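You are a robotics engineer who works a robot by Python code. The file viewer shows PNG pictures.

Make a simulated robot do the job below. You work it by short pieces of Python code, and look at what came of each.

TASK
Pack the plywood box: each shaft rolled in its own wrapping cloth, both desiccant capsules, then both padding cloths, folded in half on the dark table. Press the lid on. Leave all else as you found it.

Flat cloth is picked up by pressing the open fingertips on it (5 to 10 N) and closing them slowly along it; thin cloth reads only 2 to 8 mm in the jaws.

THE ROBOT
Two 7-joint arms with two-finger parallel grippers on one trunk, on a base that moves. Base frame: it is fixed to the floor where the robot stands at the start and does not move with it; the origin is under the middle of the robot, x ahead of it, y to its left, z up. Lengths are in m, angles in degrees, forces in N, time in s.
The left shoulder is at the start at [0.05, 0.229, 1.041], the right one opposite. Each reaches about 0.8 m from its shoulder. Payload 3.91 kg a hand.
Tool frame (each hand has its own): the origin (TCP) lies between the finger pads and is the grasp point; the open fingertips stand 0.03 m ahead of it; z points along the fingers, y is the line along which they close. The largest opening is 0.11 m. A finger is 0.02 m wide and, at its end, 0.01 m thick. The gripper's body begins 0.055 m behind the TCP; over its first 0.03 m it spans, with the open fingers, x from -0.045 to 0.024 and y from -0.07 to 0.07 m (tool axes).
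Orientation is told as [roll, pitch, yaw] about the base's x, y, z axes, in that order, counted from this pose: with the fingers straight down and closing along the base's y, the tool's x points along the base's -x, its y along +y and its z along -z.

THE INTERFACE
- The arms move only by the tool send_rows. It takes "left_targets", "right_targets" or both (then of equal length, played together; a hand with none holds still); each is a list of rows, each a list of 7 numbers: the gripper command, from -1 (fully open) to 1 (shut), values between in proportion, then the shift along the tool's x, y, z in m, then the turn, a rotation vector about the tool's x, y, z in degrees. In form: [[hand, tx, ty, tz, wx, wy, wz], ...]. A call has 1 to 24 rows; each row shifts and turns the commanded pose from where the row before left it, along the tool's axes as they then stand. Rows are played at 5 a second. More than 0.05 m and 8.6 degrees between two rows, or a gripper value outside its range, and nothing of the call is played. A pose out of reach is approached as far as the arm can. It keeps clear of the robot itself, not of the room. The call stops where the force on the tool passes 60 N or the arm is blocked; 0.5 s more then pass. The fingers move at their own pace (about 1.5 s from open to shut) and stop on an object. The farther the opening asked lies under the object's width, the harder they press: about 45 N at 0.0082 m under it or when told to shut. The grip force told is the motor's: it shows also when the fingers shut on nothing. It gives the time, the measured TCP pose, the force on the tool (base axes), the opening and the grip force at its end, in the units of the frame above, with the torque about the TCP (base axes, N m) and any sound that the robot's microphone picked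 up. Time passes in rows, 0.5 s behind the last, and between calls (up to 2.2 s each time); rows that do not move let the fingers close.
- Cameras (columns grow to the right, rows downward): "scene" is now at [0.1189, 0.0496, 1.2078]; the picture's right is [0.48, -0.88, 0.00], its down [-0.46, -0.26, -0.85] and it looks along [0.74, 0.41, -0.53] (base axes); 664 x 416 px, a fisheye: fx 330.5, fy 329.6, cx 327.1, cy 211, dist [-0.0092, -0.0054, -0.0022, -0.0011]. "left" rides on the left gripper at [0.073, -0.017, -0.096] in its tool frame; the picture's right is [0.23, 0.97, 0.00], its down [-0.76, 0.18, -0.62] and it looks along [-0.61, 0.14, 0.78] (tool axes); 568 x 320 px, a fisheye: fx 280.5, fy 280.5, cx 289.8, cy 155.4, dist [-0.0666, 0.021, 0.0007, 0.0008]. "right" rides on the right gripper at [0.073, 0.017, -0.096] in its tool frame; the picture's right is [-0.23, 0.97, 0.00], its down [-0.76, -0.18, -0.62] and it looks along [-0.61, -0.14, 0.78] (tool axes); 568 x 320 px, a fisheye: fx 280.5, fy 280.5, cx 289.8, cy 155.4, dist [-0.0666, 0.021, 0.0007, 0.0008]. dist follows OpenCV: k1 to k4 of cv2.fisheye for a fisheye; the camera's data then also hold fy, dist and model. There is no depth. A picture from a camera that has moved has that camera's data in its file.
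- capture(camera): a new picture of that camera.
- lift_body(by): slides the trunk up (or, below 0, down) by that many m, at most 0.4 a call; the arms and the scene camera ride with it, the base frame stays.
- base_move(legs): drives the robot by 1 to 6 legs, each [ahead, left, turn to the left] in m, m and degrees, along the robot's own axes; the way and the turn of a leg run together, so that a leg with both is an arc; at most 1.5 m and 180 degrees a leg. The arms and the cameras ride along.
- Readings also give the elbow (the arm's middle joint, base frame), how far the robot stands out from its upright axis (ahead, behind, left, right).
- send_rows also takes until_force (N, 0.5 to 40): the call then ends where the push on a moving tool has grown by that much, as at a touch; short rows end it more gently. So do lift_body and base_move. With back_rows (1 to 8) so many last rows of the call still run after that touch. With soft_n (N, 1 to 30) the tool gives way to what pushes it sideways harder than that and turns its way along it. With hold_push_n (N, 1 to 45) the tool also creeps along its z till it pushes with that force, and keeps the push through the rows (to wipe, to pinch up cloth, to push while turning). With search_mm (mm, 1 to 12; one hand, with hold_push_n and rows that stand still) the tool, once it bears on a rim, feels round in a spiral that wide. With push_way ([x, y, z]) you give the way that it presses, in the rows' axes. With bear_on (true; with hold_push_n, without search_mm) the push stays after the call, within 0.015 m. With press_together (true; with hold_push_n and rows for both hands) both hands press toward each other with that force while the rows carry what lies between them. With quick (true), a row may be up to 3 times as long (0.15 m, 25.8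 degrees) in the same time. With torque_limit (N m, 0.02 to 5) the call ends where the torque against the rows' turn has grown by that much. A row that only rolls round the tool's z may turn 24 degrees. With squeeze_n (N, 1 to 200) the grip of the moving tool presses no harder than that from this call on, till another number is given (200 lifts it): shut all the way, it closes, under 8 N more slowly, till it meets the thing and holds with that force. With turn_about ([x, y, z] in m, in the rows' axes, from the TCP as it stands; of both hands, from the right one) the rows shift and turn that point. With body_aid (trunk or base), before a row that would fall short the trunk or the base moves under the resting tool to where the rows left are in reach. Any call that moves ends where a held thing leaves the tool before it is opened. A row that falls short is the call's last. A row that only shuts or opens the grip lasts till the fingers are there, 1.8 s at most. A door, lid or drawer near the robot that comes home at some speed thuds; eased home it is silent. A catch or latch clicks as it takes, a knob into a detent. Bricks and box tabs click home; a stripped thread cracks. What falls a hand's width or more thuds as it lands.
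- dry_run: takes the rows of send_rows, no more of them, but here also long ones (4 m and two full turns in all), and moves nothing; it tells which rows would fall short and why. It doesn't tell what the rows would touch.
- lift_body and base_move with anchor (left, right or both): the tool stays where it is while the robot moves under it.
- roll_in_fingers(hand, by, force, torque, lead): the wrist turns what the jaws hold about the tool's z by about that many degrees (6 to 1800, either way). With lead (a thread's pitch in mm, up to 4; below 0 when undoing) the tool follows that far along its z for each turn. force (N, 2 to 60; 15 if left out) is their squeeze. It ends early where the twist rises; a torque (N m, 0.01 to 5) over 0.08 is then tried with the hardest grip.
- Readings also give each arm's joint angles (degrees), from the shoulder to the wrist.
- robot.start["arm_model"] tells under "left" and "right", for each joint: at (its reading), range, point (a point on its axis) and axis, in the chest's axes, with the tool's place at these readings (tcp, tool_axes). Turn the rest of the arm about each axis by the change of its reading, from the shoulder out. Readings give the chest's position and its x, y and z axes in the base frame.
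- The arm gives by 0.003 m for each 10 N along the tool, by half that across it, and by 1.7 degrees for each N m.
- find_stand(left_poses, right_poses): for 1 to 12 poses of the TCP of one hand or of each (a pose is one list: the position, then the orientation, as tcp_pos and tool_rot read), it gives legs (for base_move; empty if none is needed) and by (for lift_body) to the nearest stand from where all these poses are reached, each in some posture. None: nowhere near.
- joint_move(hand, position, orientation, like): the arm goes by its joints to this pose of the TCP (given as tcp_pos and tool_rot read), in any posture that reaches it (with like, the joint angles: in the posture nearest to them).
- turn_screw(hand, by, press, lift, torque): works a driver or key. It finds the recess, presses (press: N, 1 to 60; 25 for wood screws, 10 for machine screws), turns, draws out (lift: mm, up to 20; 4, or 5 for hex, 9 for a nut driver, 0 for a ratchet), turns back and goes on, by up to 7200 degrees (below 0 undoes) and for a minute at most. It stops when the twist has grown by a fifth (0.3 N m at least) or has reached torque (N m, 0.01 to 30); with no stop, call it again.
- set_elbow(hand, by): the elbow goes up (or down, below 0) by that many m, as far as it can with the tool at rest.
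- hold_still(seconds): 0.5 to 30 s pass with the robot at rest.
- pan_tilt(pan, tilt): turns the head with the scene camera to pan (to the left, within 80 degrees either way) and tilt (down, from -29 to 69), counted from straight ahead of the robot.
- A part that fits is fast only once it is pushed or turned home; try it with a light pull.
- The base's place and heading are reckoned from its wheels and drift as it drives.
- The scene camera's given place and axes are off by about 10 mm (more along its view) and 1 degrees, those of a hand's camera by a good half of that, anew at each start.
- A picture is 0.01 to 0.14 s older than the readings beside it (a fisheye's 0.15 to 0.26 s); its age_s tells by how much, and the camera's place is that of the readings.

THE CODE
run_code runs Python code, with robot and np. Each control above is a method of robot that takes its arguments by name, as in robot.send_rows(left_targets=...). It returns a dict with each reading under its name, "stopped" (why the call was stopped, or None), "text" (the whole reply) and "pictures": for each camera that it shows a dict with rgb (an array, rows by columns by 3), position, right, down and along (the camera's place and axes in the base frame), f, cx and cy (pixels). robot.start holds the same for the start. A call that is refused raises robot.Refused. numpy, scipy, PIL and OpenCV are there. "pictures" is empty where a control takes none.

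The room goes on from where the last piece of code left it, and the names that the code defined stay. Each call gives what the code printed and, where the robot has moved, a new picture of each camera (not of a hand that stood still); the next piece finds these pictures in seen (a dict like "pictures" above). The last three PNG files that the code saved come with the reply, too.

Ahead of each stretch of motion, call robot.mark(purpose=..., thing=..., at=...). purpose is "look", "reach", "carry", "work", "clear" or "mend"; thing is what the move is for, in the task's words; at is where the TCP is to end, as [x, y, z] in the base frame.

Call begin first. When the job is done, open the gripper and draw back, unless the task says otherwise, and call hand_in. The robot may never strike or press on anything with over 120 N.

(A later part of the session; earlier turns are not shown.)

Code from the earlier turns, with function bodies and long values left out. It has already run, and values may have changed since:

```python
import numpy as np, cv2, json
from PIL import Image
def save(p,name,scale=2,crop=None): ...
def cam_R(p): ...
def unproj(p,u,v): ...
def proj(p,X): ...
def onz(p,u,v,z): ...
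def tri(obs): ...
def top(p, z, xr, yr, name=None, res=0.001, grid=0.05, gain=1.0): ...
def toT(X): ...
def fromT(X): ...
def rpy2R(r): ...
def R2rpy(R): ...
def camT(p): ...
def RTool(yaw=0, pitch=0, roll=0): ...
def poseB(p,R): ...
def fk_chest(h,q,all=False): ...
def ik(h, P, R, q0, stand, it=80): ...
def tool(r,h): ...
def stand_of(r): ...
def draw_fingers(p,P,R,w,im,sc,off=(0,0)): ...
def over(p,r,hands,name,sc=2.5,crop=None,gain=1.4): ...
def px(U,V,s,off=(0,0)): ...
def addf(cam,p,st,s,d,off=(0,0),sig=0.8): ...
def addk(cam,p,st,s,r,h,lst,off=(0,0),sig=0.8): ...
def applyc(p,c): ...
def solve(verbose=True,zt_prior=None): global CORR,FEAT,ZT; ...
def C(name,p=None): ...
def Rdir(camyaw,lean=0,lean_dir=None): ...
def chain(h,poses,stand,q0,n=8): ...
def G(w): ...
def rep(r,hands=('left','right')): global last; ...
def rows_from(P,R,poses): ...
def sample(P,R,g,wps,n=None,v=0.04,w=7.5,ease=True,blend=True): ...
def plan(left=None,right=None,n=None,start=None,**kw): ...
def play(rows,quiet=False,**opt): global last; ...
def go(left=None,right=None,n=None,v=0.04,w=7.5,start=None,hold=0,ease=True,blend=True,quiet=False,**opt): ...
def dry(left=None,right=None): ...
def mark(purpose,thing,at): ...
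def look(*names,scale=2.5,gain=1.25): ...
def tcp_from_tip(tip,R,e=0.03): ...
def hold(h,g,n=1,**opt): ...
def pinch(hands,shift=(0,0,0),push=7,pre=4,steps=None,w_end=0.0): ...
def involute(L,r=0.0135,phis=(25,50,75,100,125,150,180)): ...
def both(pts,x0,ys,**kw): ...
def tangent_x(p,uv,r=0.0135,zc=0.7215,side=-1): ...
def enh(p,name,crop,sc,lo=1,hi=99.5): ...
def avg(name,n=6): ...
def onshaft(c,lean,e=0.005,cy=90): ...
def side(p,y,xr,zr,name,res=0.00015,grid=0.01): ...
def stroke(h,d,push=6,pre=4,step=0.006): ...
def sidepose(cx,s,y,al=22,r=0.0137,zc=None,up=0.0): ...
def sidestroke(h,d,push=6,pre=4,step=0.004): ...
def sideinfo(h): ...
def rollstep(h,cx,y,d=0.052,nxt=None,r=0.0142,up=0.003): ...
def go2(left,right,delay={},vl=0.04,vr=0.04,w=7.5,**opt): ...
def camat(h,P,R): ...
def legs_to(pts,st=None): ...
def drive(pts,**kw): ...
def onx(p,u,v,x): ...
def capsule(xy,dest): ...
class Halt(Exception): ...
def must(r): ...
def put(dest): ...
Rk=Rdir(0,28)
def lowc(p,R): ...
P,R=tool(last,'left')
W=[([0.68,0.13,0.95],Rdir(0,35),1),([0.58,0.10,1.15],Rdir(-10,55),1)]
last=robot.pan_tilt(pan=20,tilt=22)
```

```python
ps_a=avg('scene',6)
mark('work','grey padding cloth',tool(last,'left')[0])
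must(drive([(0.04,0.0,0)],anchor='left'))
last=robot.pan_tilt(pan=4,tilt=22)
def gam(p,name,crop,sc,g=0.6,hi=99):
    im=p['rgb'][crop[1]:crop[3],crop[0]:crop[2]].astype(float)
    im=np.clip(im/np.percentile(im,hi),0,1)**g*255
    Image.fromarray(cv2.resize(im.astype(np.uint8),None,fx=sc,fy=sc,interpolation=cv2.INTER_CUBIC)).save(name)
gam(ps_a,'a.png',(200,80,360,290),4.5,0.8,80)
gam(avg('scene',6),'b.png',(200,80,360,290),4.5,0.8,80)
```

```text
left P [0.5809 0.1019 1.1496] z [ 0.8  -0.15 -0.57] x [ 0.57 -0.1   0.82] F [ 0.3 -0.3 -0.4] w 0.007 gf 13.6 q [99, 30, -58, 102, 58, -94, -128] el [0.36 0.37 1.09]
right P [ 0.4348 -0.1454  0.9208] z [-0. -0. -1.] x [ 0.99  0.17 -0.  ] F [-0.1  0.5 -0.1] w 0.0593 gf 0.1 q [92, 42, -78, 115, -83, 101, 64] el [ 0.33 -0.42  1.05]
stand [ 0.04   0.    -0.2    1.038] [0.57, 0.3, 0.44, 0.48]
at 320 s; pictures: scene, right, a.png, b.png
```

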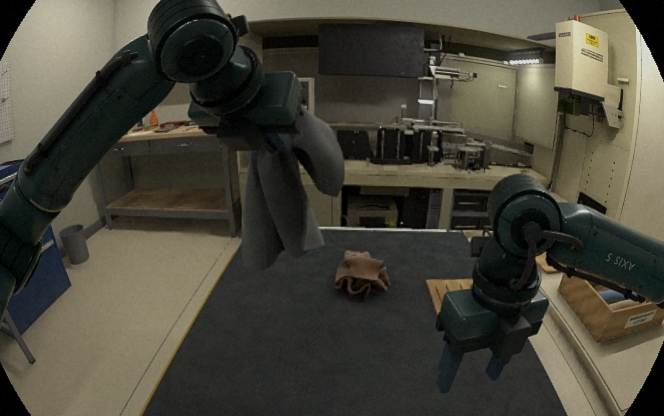

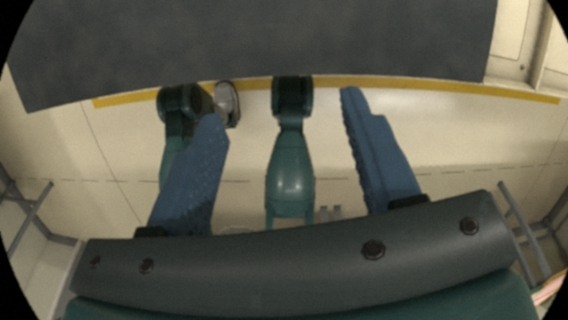

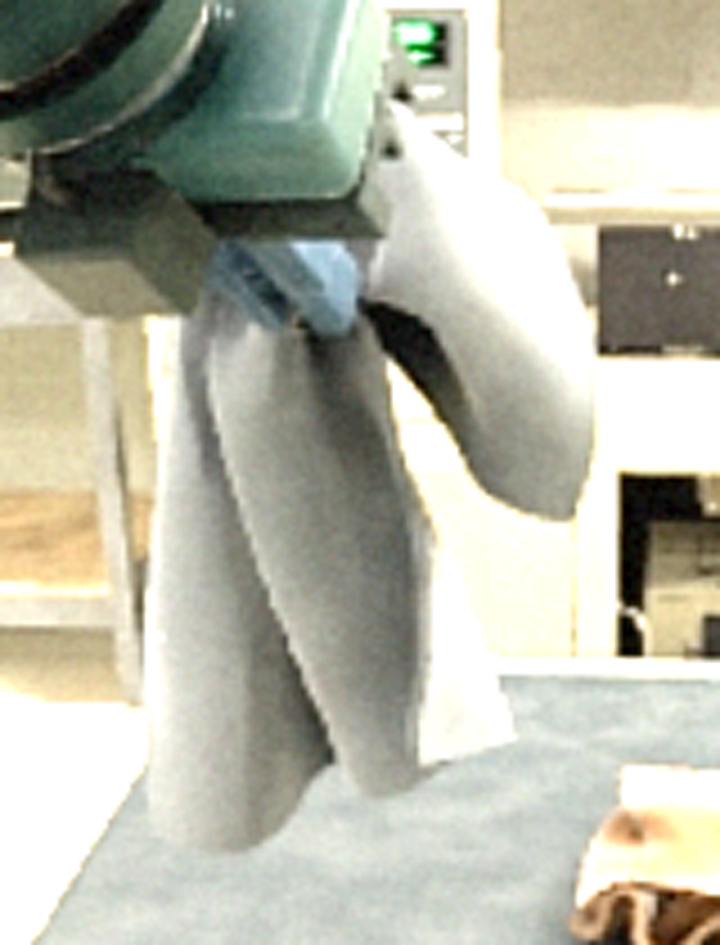

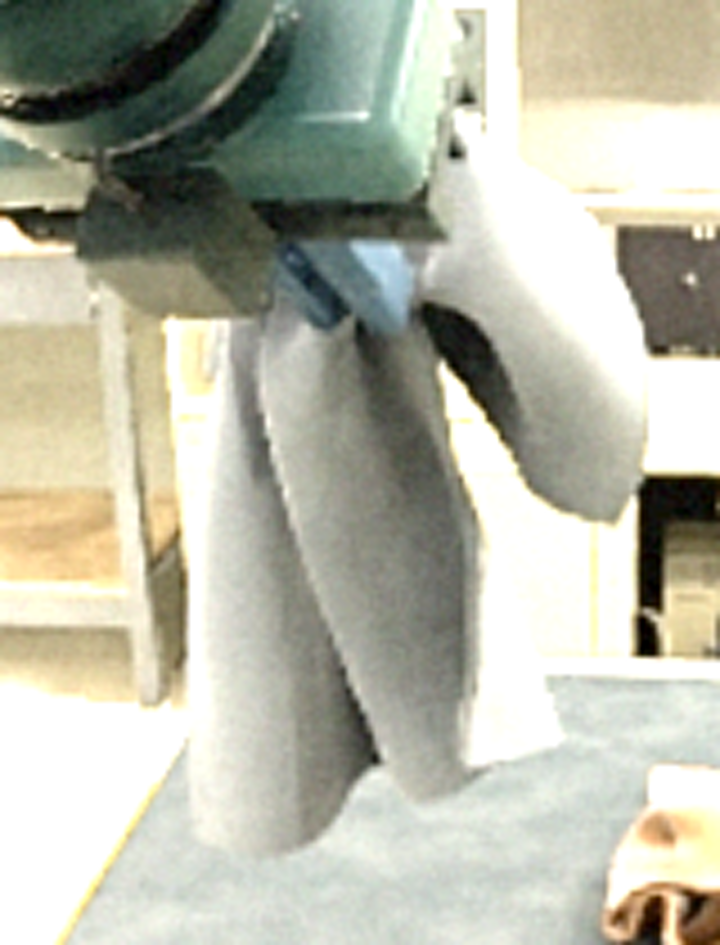

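```python
W=[([0.52,-0.15,1.0],Rdir(50,40,70),None),([0.60,-0.13,1.06],Rdir(85,88),G(0.06))]
t=dry(right=W)
if 'every row' in t:
    mark('reach','hanging corner of the grey padding cloth',W[-1][0])
    must(go(right=W,w=8.2))
    gam(avg('right',4),'a.png',(100,0,480,250),3.6,0.8,97)
    gam(avg('scene',6),'b.png',(220,80,380,290),4.5,0.9,92)
```

```text
DRY: every row is in reach
right P [ 0.6001 -0.1298  1.0596] z [ 0.09  1.   -0.03] x [-0.    0.03  1.  ] F [-0.1  0.1 -0.3] w 0.0593 gf 0.0 q [64, 36, -37, 77, -47, 67, -60] el [ 0.33 -0.4   0.94]
  > right joints allow a turn about the tool's z of: [280.0, -120.0]
at 323 s; pictures: scene, right, a.png, b.png
```

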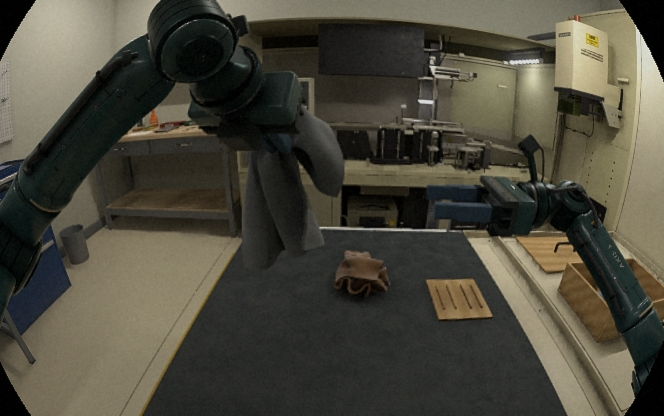

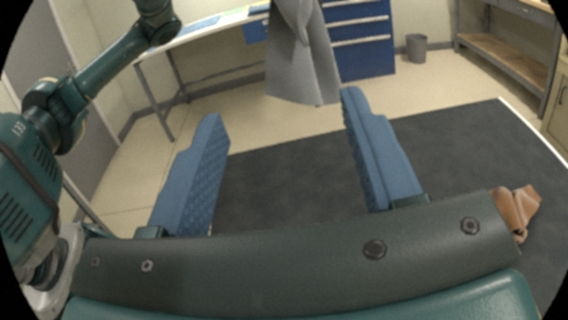

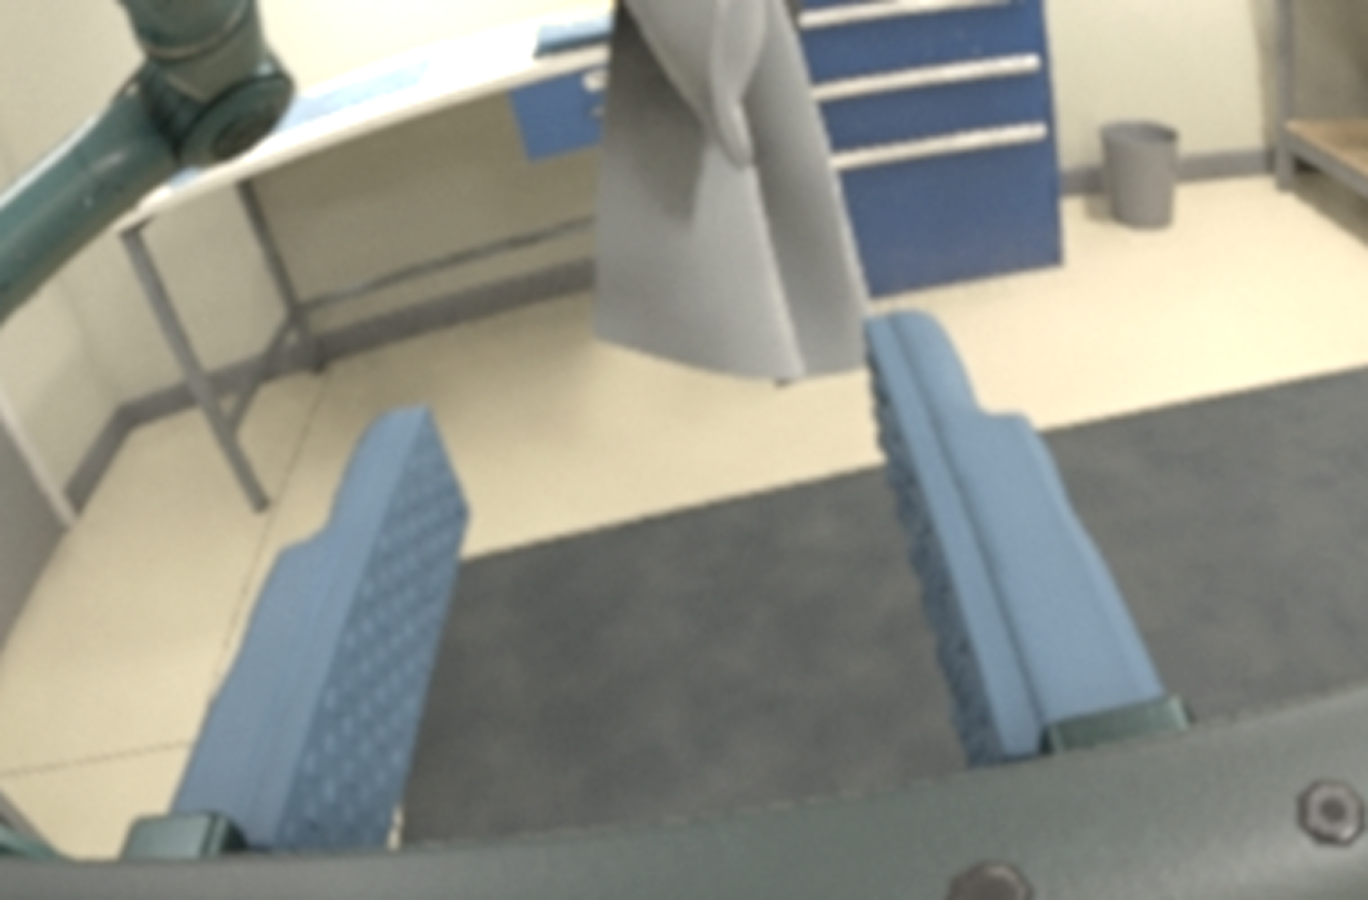

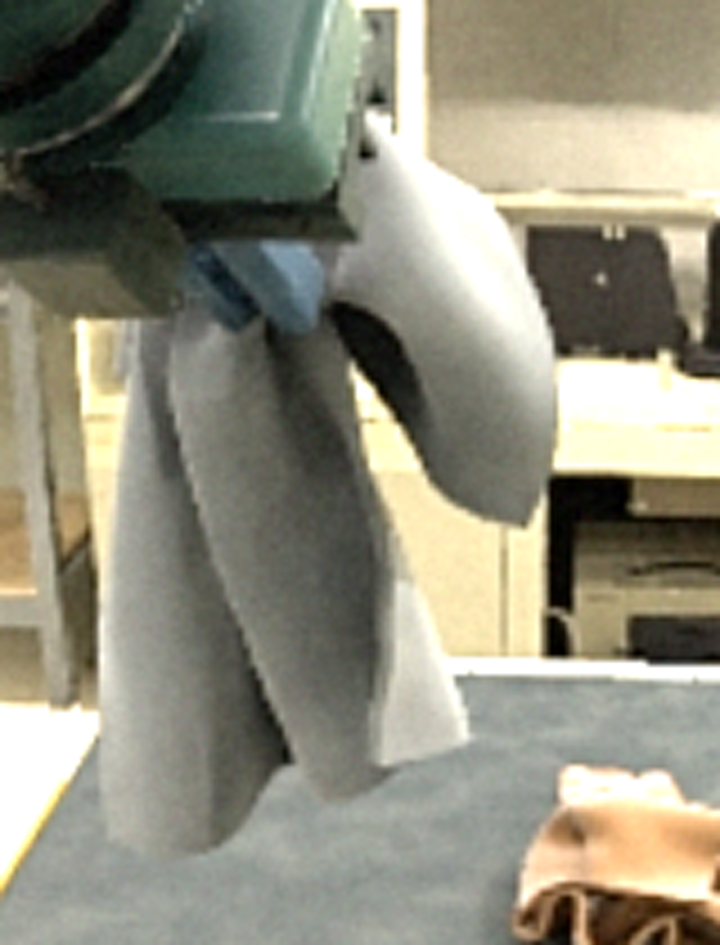

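```python
Rn=C('right'); Sn=C('scene')
X,e=tri([(Rn,*px(742,165,3.6,(100,0))),(Sn,*px(528,524,4.5,(220,80)))]); print(X,e)
print(tri([(Rn,*px(803,377,3.6,(100,0))),(Sn,*px(468,738,4.5,(220,80)))]))
print(tri([(Rn,*px(598,336,3.6,(100,0))),(Sn,*px(330,802,4.5,(220,80)))]))
Rr=Rdir(88,88)
must(go(right=[(X+[0,-0.075,0.025],Rr,G(0.06))],v=0.03))
gam(avg('right',4),'a.png',(100,0,480,250),3.6,0.8,97)
gam(avg('scene',6),'b.png',(260,80,420,290),4.5,0.9,92)
```

```text
[0.6329 0.0218 1.0517] [array([ 0.1, -0.8]), array([0.1, 0.5])]
(array([0.6397, 0.0423, 0.9723]), [array([-0.1,  0.4]), array([-0.1, -0.3])])
(array([0.5788, 0.0808, 0.9818]), [array([-0.2,  1.5]), array([-0.6, -1.2])])
right P [ 0.6324 -0.0533  1.0763] z [ 0.04  1.   -0.04] x [0.   0.04 1.  ] F [-0.3  0.1 -0.4] w 0.0593 gf 0.1 q [72, 24, -42, 64, -50, 68, -60] el [ 0.37 -0.34  0.96]
  > right joints allow a turn about the tool's z of: [280.0, -110.0]
at 325 s; pictures: scene, right, a.png, b.png
```

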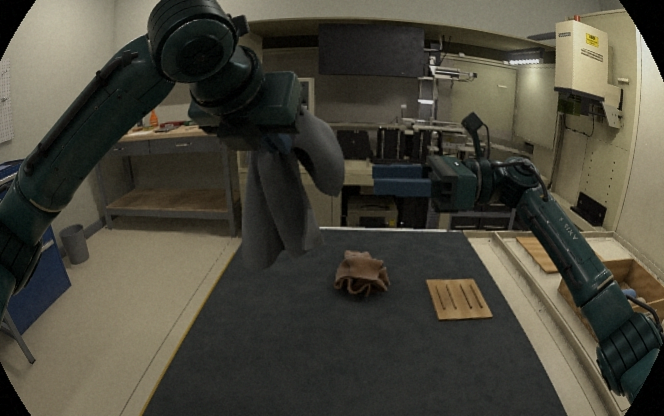

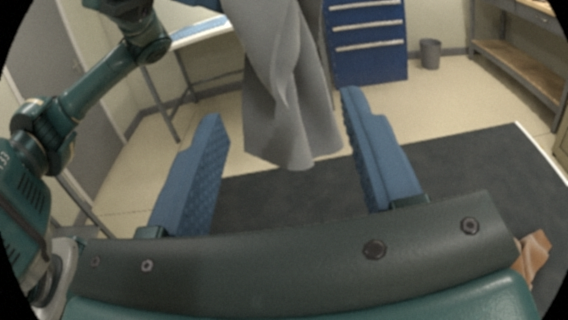

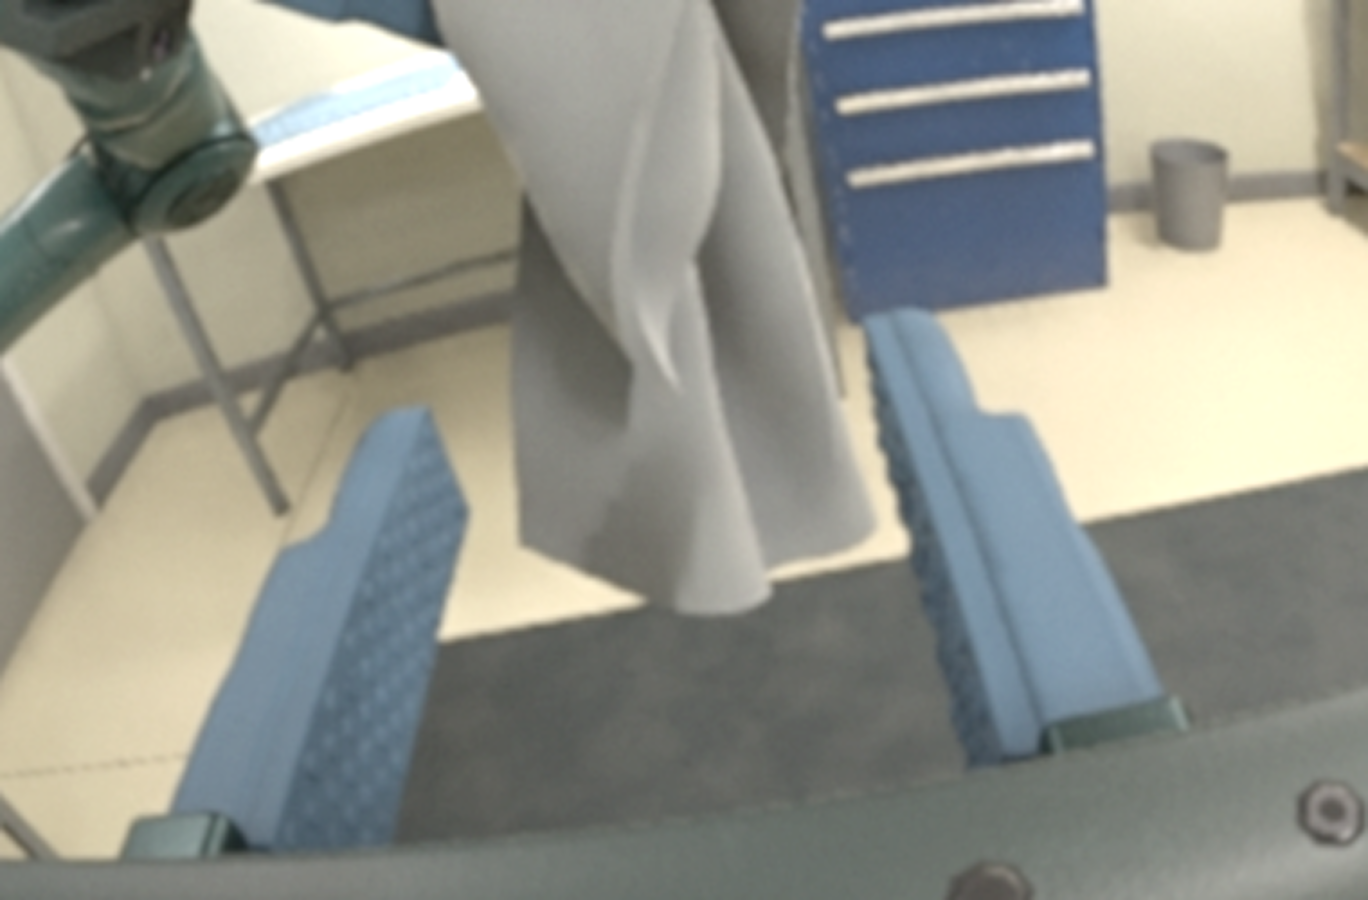

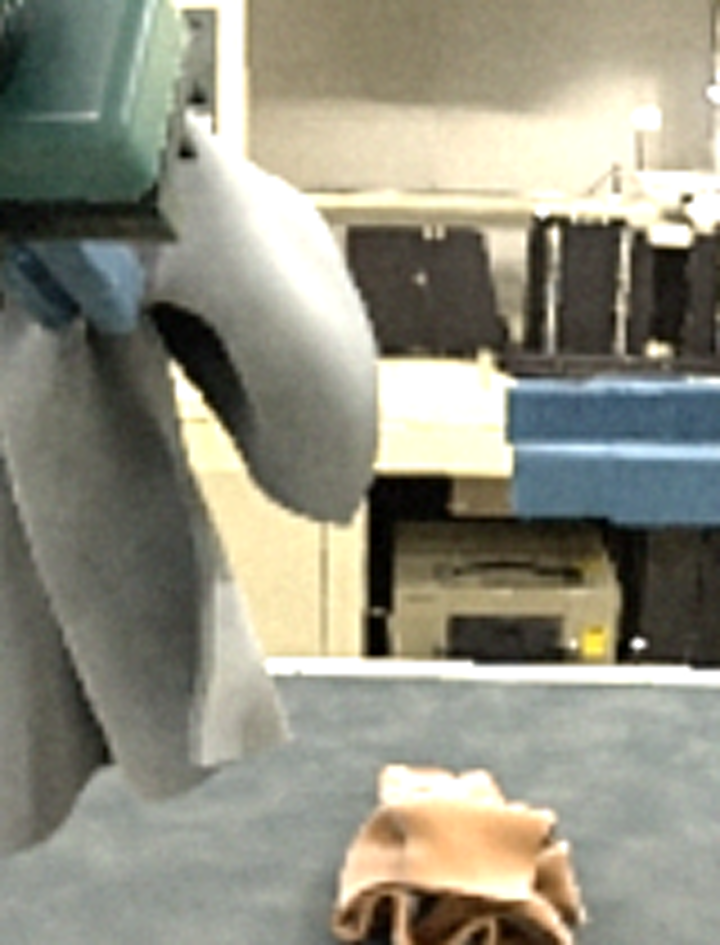

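```python
Rn=C('right'); Sn=C('scene')
X,e=tri([(Rn,*px(680,388,3.6,(100,0))),(Sn,*px(348,524,4.5,(260,80)))]); print(X,e)
tgt=X+[-0.002,0.016-0.03,0.010]
must(go(right=[(tgt+[0,-0.02,0.002],Rr,G(0.045)),(tgt,Rr,G(0.04))],v=0.02,quiet=True))
hold('right',1.0,2)
gam(avg('right',2),'a.png',(100,0,480,250),3.6,0.8,97)
```

```text
[0.6345 0.0219 1.0518] [array([ 0.1, -0.3]), array([0.1, 0.1])]
right P [0.6327 0.008  1.0618] z [ 0.03  1.   -0.03] x [0.   0.03 1.  ] F [-0.4 -0.1 -0.4] w 0.0026 gf 45.2 q [71, 17, -44, 63, -53, 62, -61] el [ 0.38 -0.31  0.96]
  > right joints allow a turn about the tool's z of: [280.0, -110.0]
at 328 s; pictures: scene, right, a.png
```

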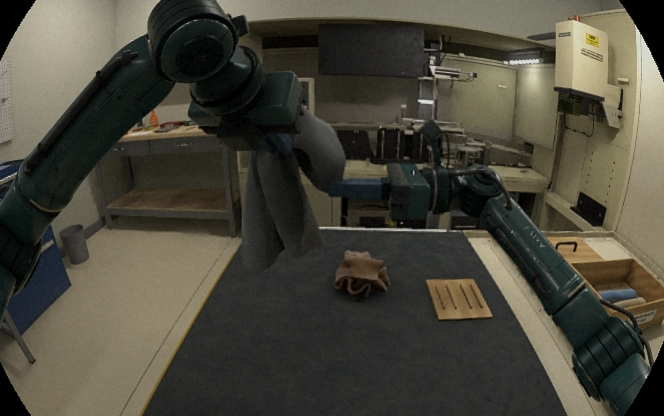

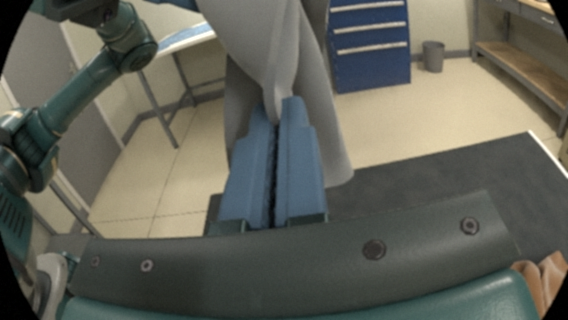

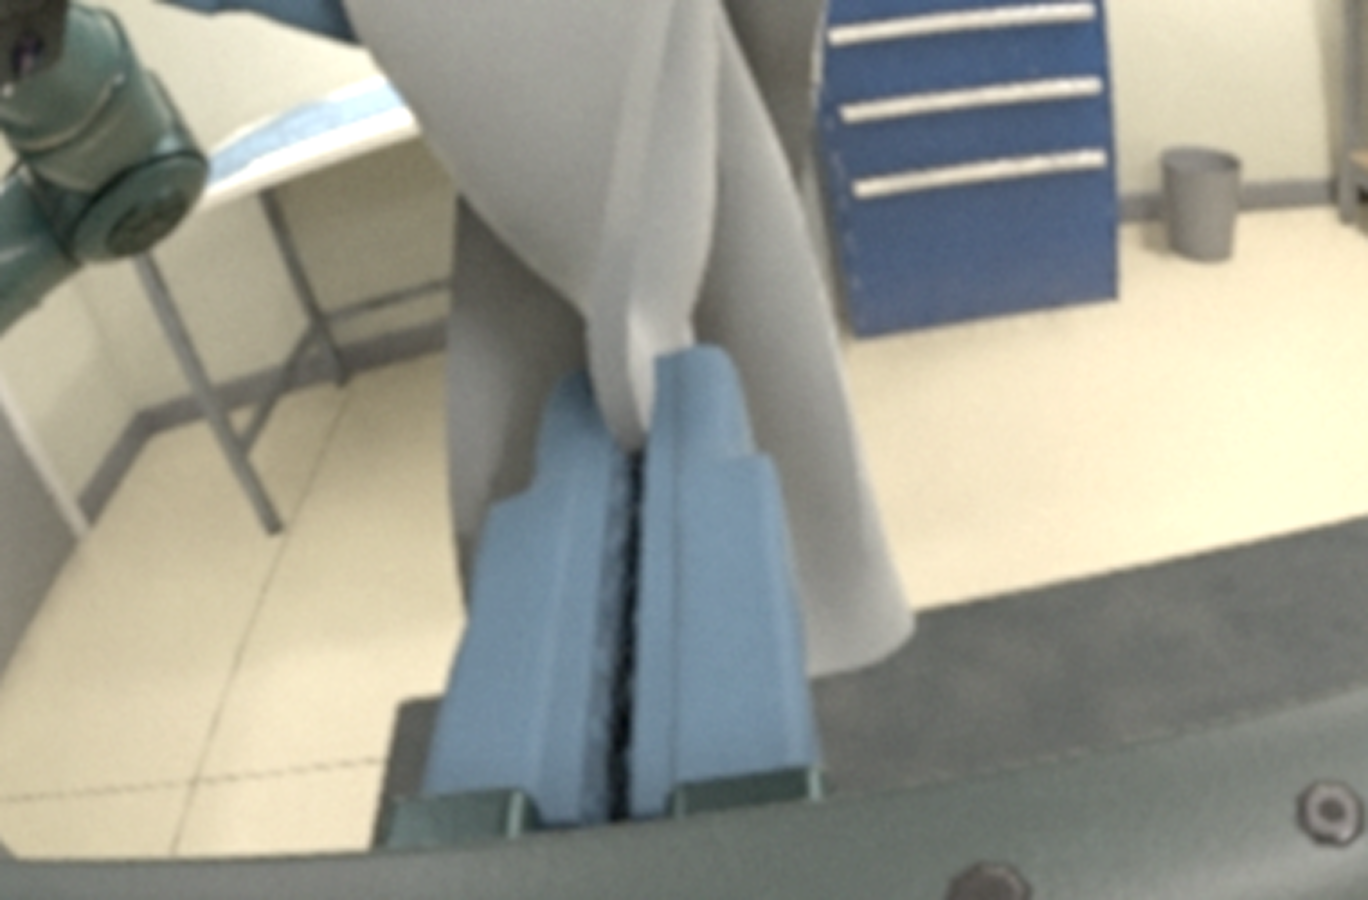

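```python
PL,RL=tool(last,'left')
WR=[([0.62,-0.03,1.12],Rdir(75,75),1),([0.58,-0.03,1.22],Rdir(55,58),1)]
WL=[(PL-RL[:,2]*0.04+[0,0.02,0.01],RL,G(0.06)),([0.52,0.24,1.10],Rdir(-50,75),G(0.06)),([0.55,0.22,1.02],Rdir(-75,88),G(0.06))]
t=dry(left=WL,right=WR+[(None,None,None)])
if 'every row' in t:
    mark('work','grey padding cloth',WR[-1][0])
    must(hold('left',G(0.05),1,quiet=True))
    must(go(left=WL,right=WR,hold=4))
    look('scene','left','right',gain=1.5)
```

```text
DRY: left hand would fall short: row 2, 3 (row 2: joint 7 at its end (1 is at the shoulder); short by 0.028 m and 8.0 degrees; another posture of the arm reaches the last pose; with body_aid the robot looks for a place from which the rows are in reach)
at 328 s; pictures: scene
```

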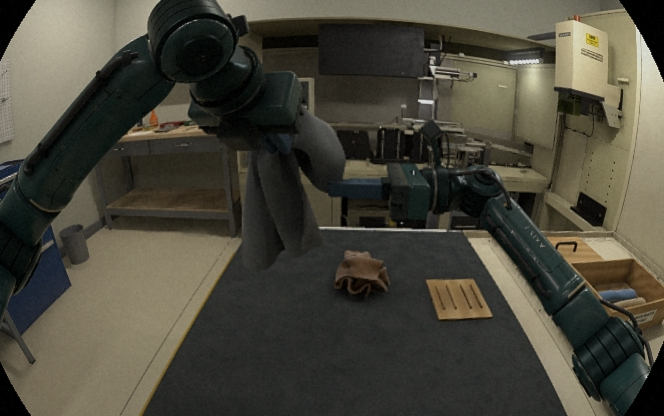

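```python
WL=[(PL-RL[:,2]*0.04+[0,0.02,0.01],RL,G(0.06)),([0.54,0.23,1.08],Rdir(55,45,-45),G(0.06)),([0.56,0.21,0.99],Rdir(100,58,-80),G(0.06))]
t=dry(left=WL,right=WR+[(None,None,None)])
if 'every row' in t:
    mark('work','grey padding cloth',WR[-1][0])
    must(hold('left',G(0.05),1,quiet=True))
    must(go(left=WL,right=WR,hold=4))
    look('scene','left','right',gain=1.5)
```

```text
DRY: every row is in reach
left P [0.5599 0.2099 0.9901] z [ 0.15 -0.83 -0.53] x [-0.09  0.52 -0.85] F [0.3 0.3 0.1] w 0.06 gf 0.1 q [58, 48, -30, 88, 110, -84, -46] el [0.29 0.45 0.94]
right P [ 0.5797 -0.0293  1.2201] z [ 0.48  0.7  -0.53] x [0.3  0.44 0.85] F [-0.4  0.1 -0.8] w 0.0026 gf 44.9 q [111, 29, -67, 80, -79, 67, 4] el [ 0.35 -0.36  1.15]
  > left joints allow a turn about the tool's z of: [130.0, -230.0]
  > right joints allow a turn about the tool's z of: [170.0, -170.0]
at 336 s; pictures: scene, right, left, scene.png, left.png, right.png
```

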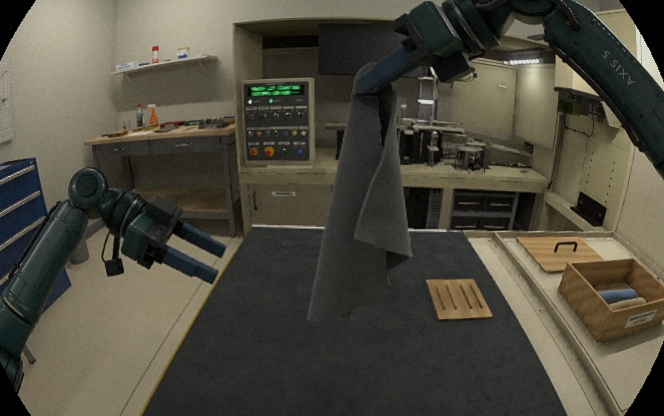

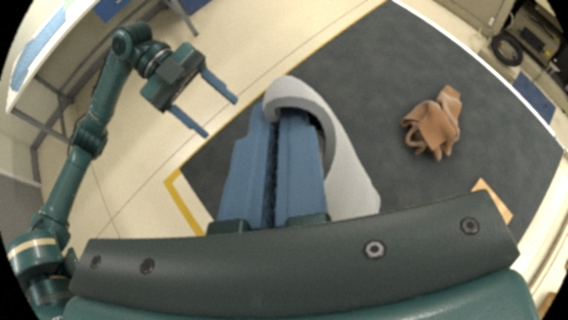

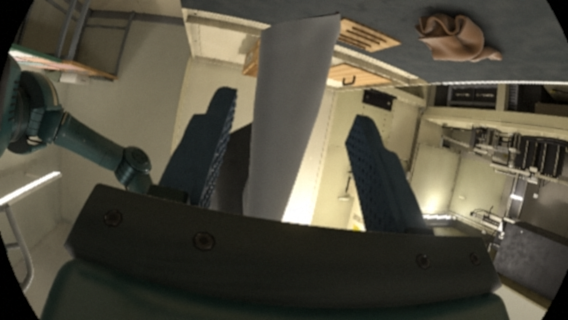

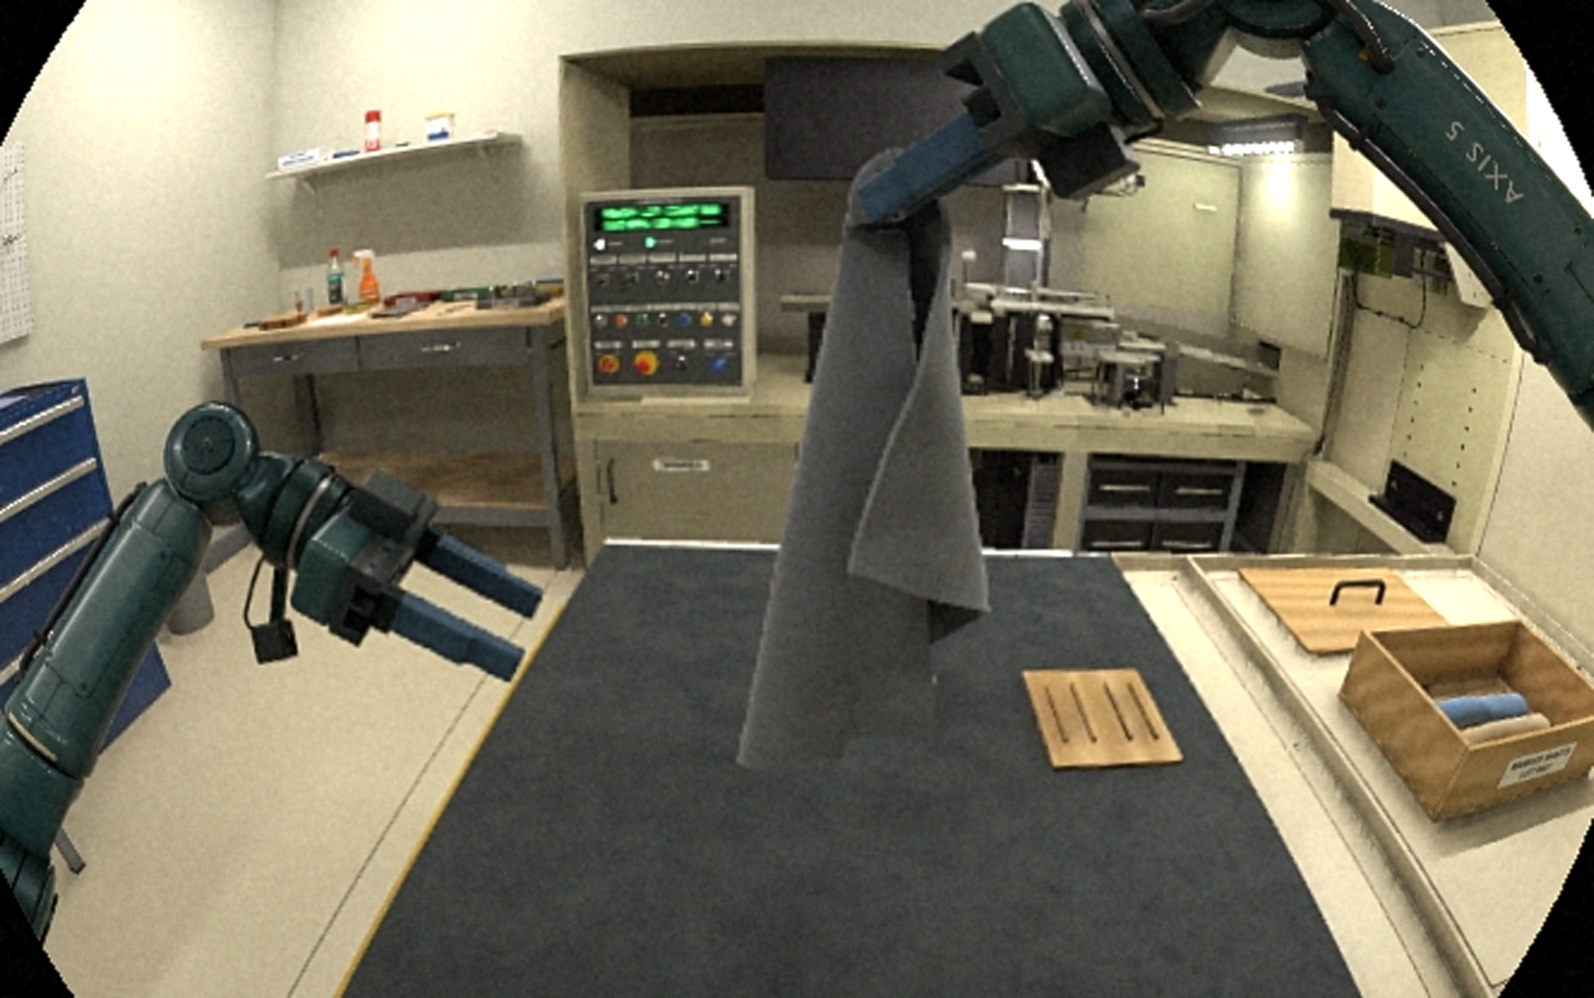

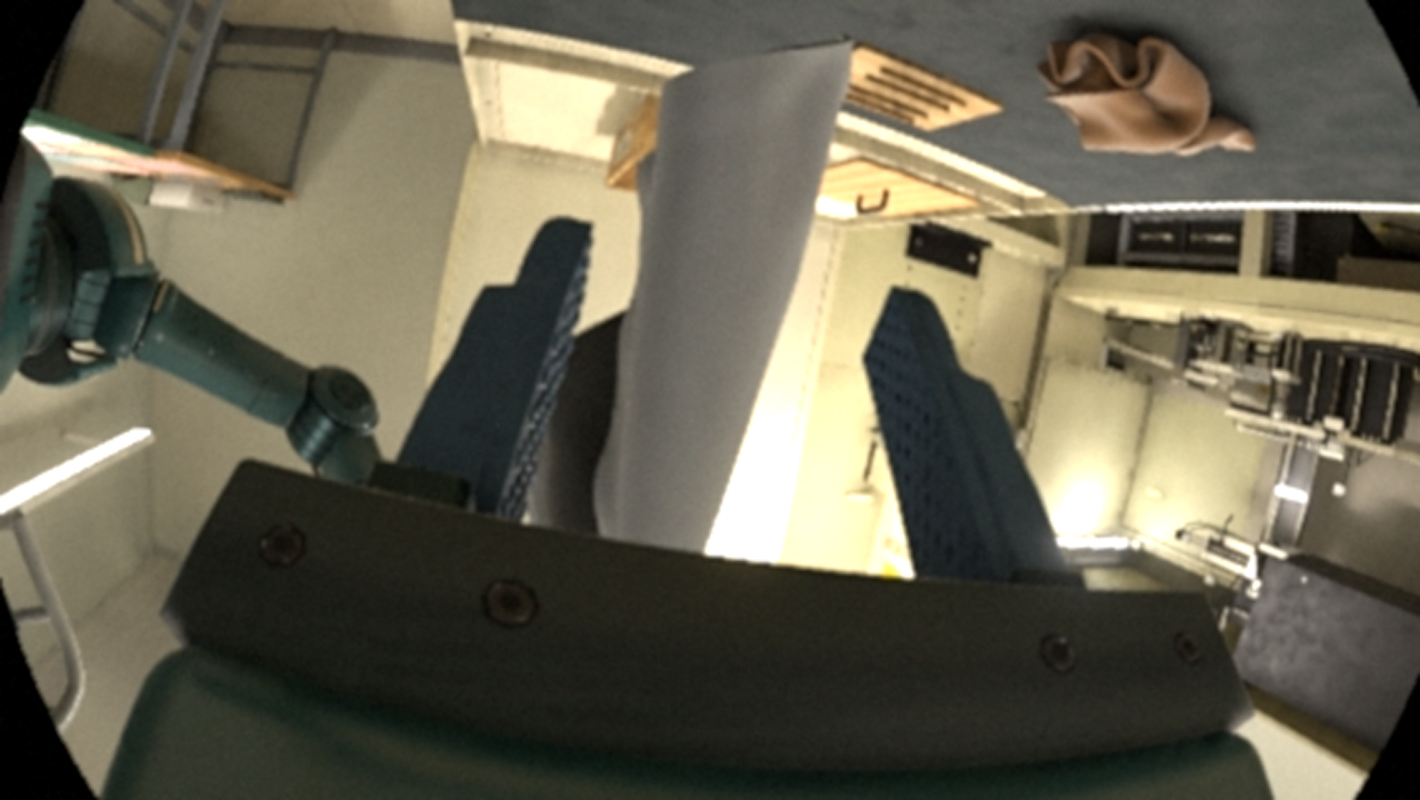

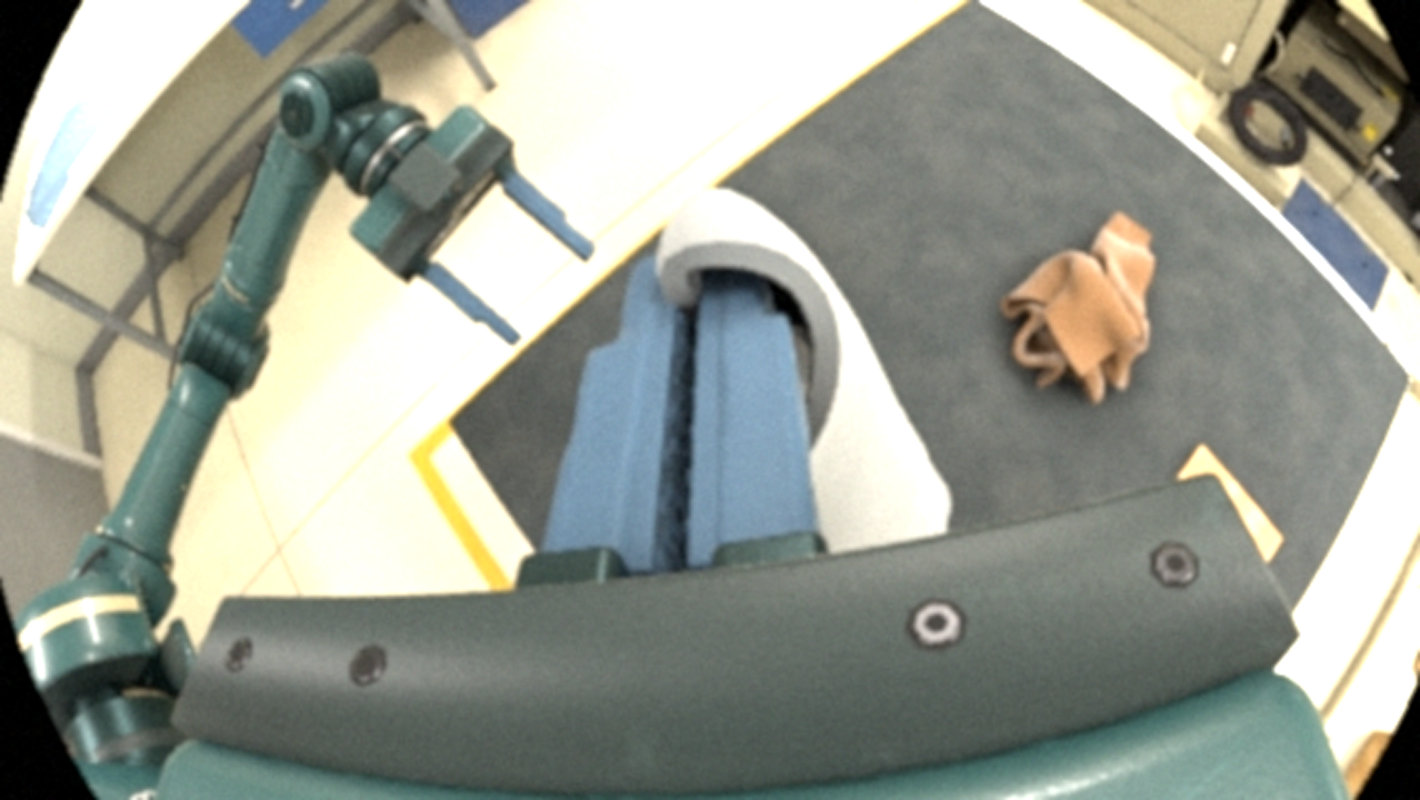

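```python
gam(avg('scene',8),'a.png',(285,190,435,340),7,1.0,97)
gam(avg('left',4),'b.png',(200,0,380,230),4.5,0.7,80)
Ln=C('left'); Sn=C('scene')
print(tri([(Sn,*px(738,763,2.4)),(Ln,*px(690,70,2.5))]),tri([(Sn,*px(738,763,2.4)),(Ln,*px(852,42,2.5))]))
print(tri([(Sn,*px(849,570,2.4)),(Ln,*px(530,510,2.5))]),tri([(Sn,*px(989,610,2.4)),(Ln,*px(575,340,2.5))]))
for uv in[(849,570),(989,610),(738,763),(850,757),(935,735)]: print(uv,onx(Sn,*px(*uv,2.4),0.58))
```

```text
(array([0.5645, 0.0614, 0.8856]), [array([ 0.1, -0.5]), array([-0.3, -0.7])]) (array([0.6219, 0.068 , 0.847 ]), [array([ 0.8, -5. ]), array([-3.6, -7.3])])
(array([0.53  , 0.0063, 1.0625]), [array([ -5.6, -19.2]), array([ -6.1, -18.8])]) (array([ 0.5544, -0.077 ,  1.006 ]), [array([-0.1, -1.5]), array([-0.4, -1.3])])
(849, 570) [ 0.58   -0.0021  1.0137]
(989, 610) [ 0.58   -0.0833  0.9896]
(738, 763) [0.58   0.0639 0.8714]
(850, 757) [ 0.58   -0.0078  0.8799]
(935, 735) [ 0.58   -0.0603  0.8988]
at 338 s; pictures: a.png, b.png
```

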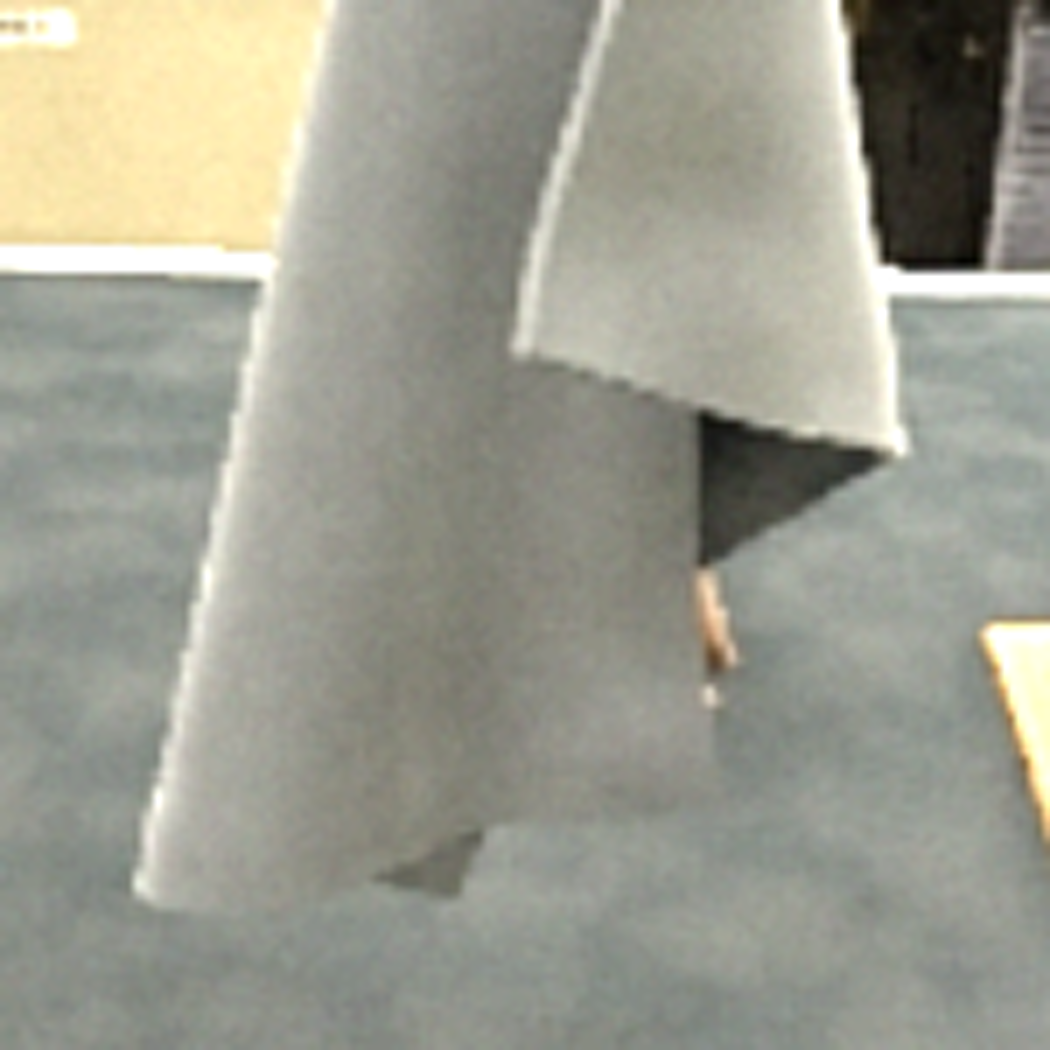

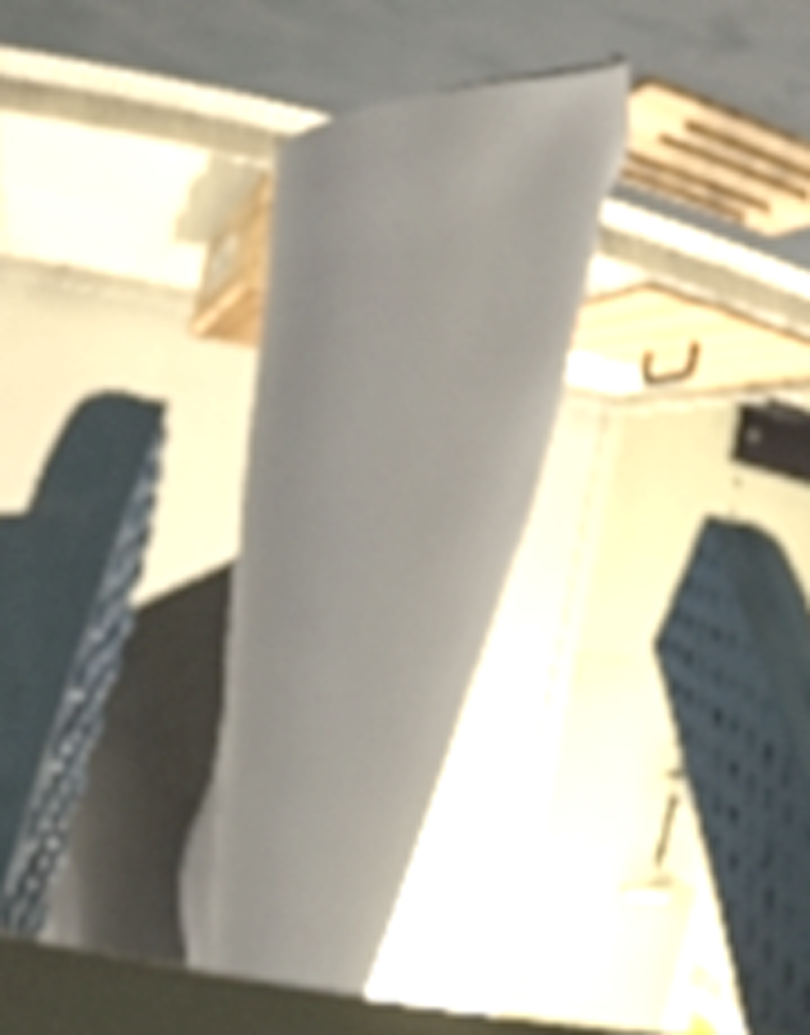

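```python
look('scene','left','right')
for h in ('left','right'):
    P,R=tool(last,h); print(h,P.round(4)); print(R.round(3))
print(stand_of(last))
import inspect
```

```text
left [0.5599 0.2099 0.9901]
[[-0.09   0.985  0.148]
 [ 0.524  0.173 -0.834]
 [-0.847  0.002 -0.531]]
right [ 0.5797 -0.0293  1.2201]
[[ 0.302  0.821  0.484]
 [ 0.436 -0.57   0.696]
 [ 0.848  0.001 -0.53 ]]
(np.float64(0.04018765891170777), np.float64(4.551039702620714e-05), -0.1999999999999993, np.float64(1.0380999999999998))
at 338 s; pictures: scene.png, left.png, right.png
```

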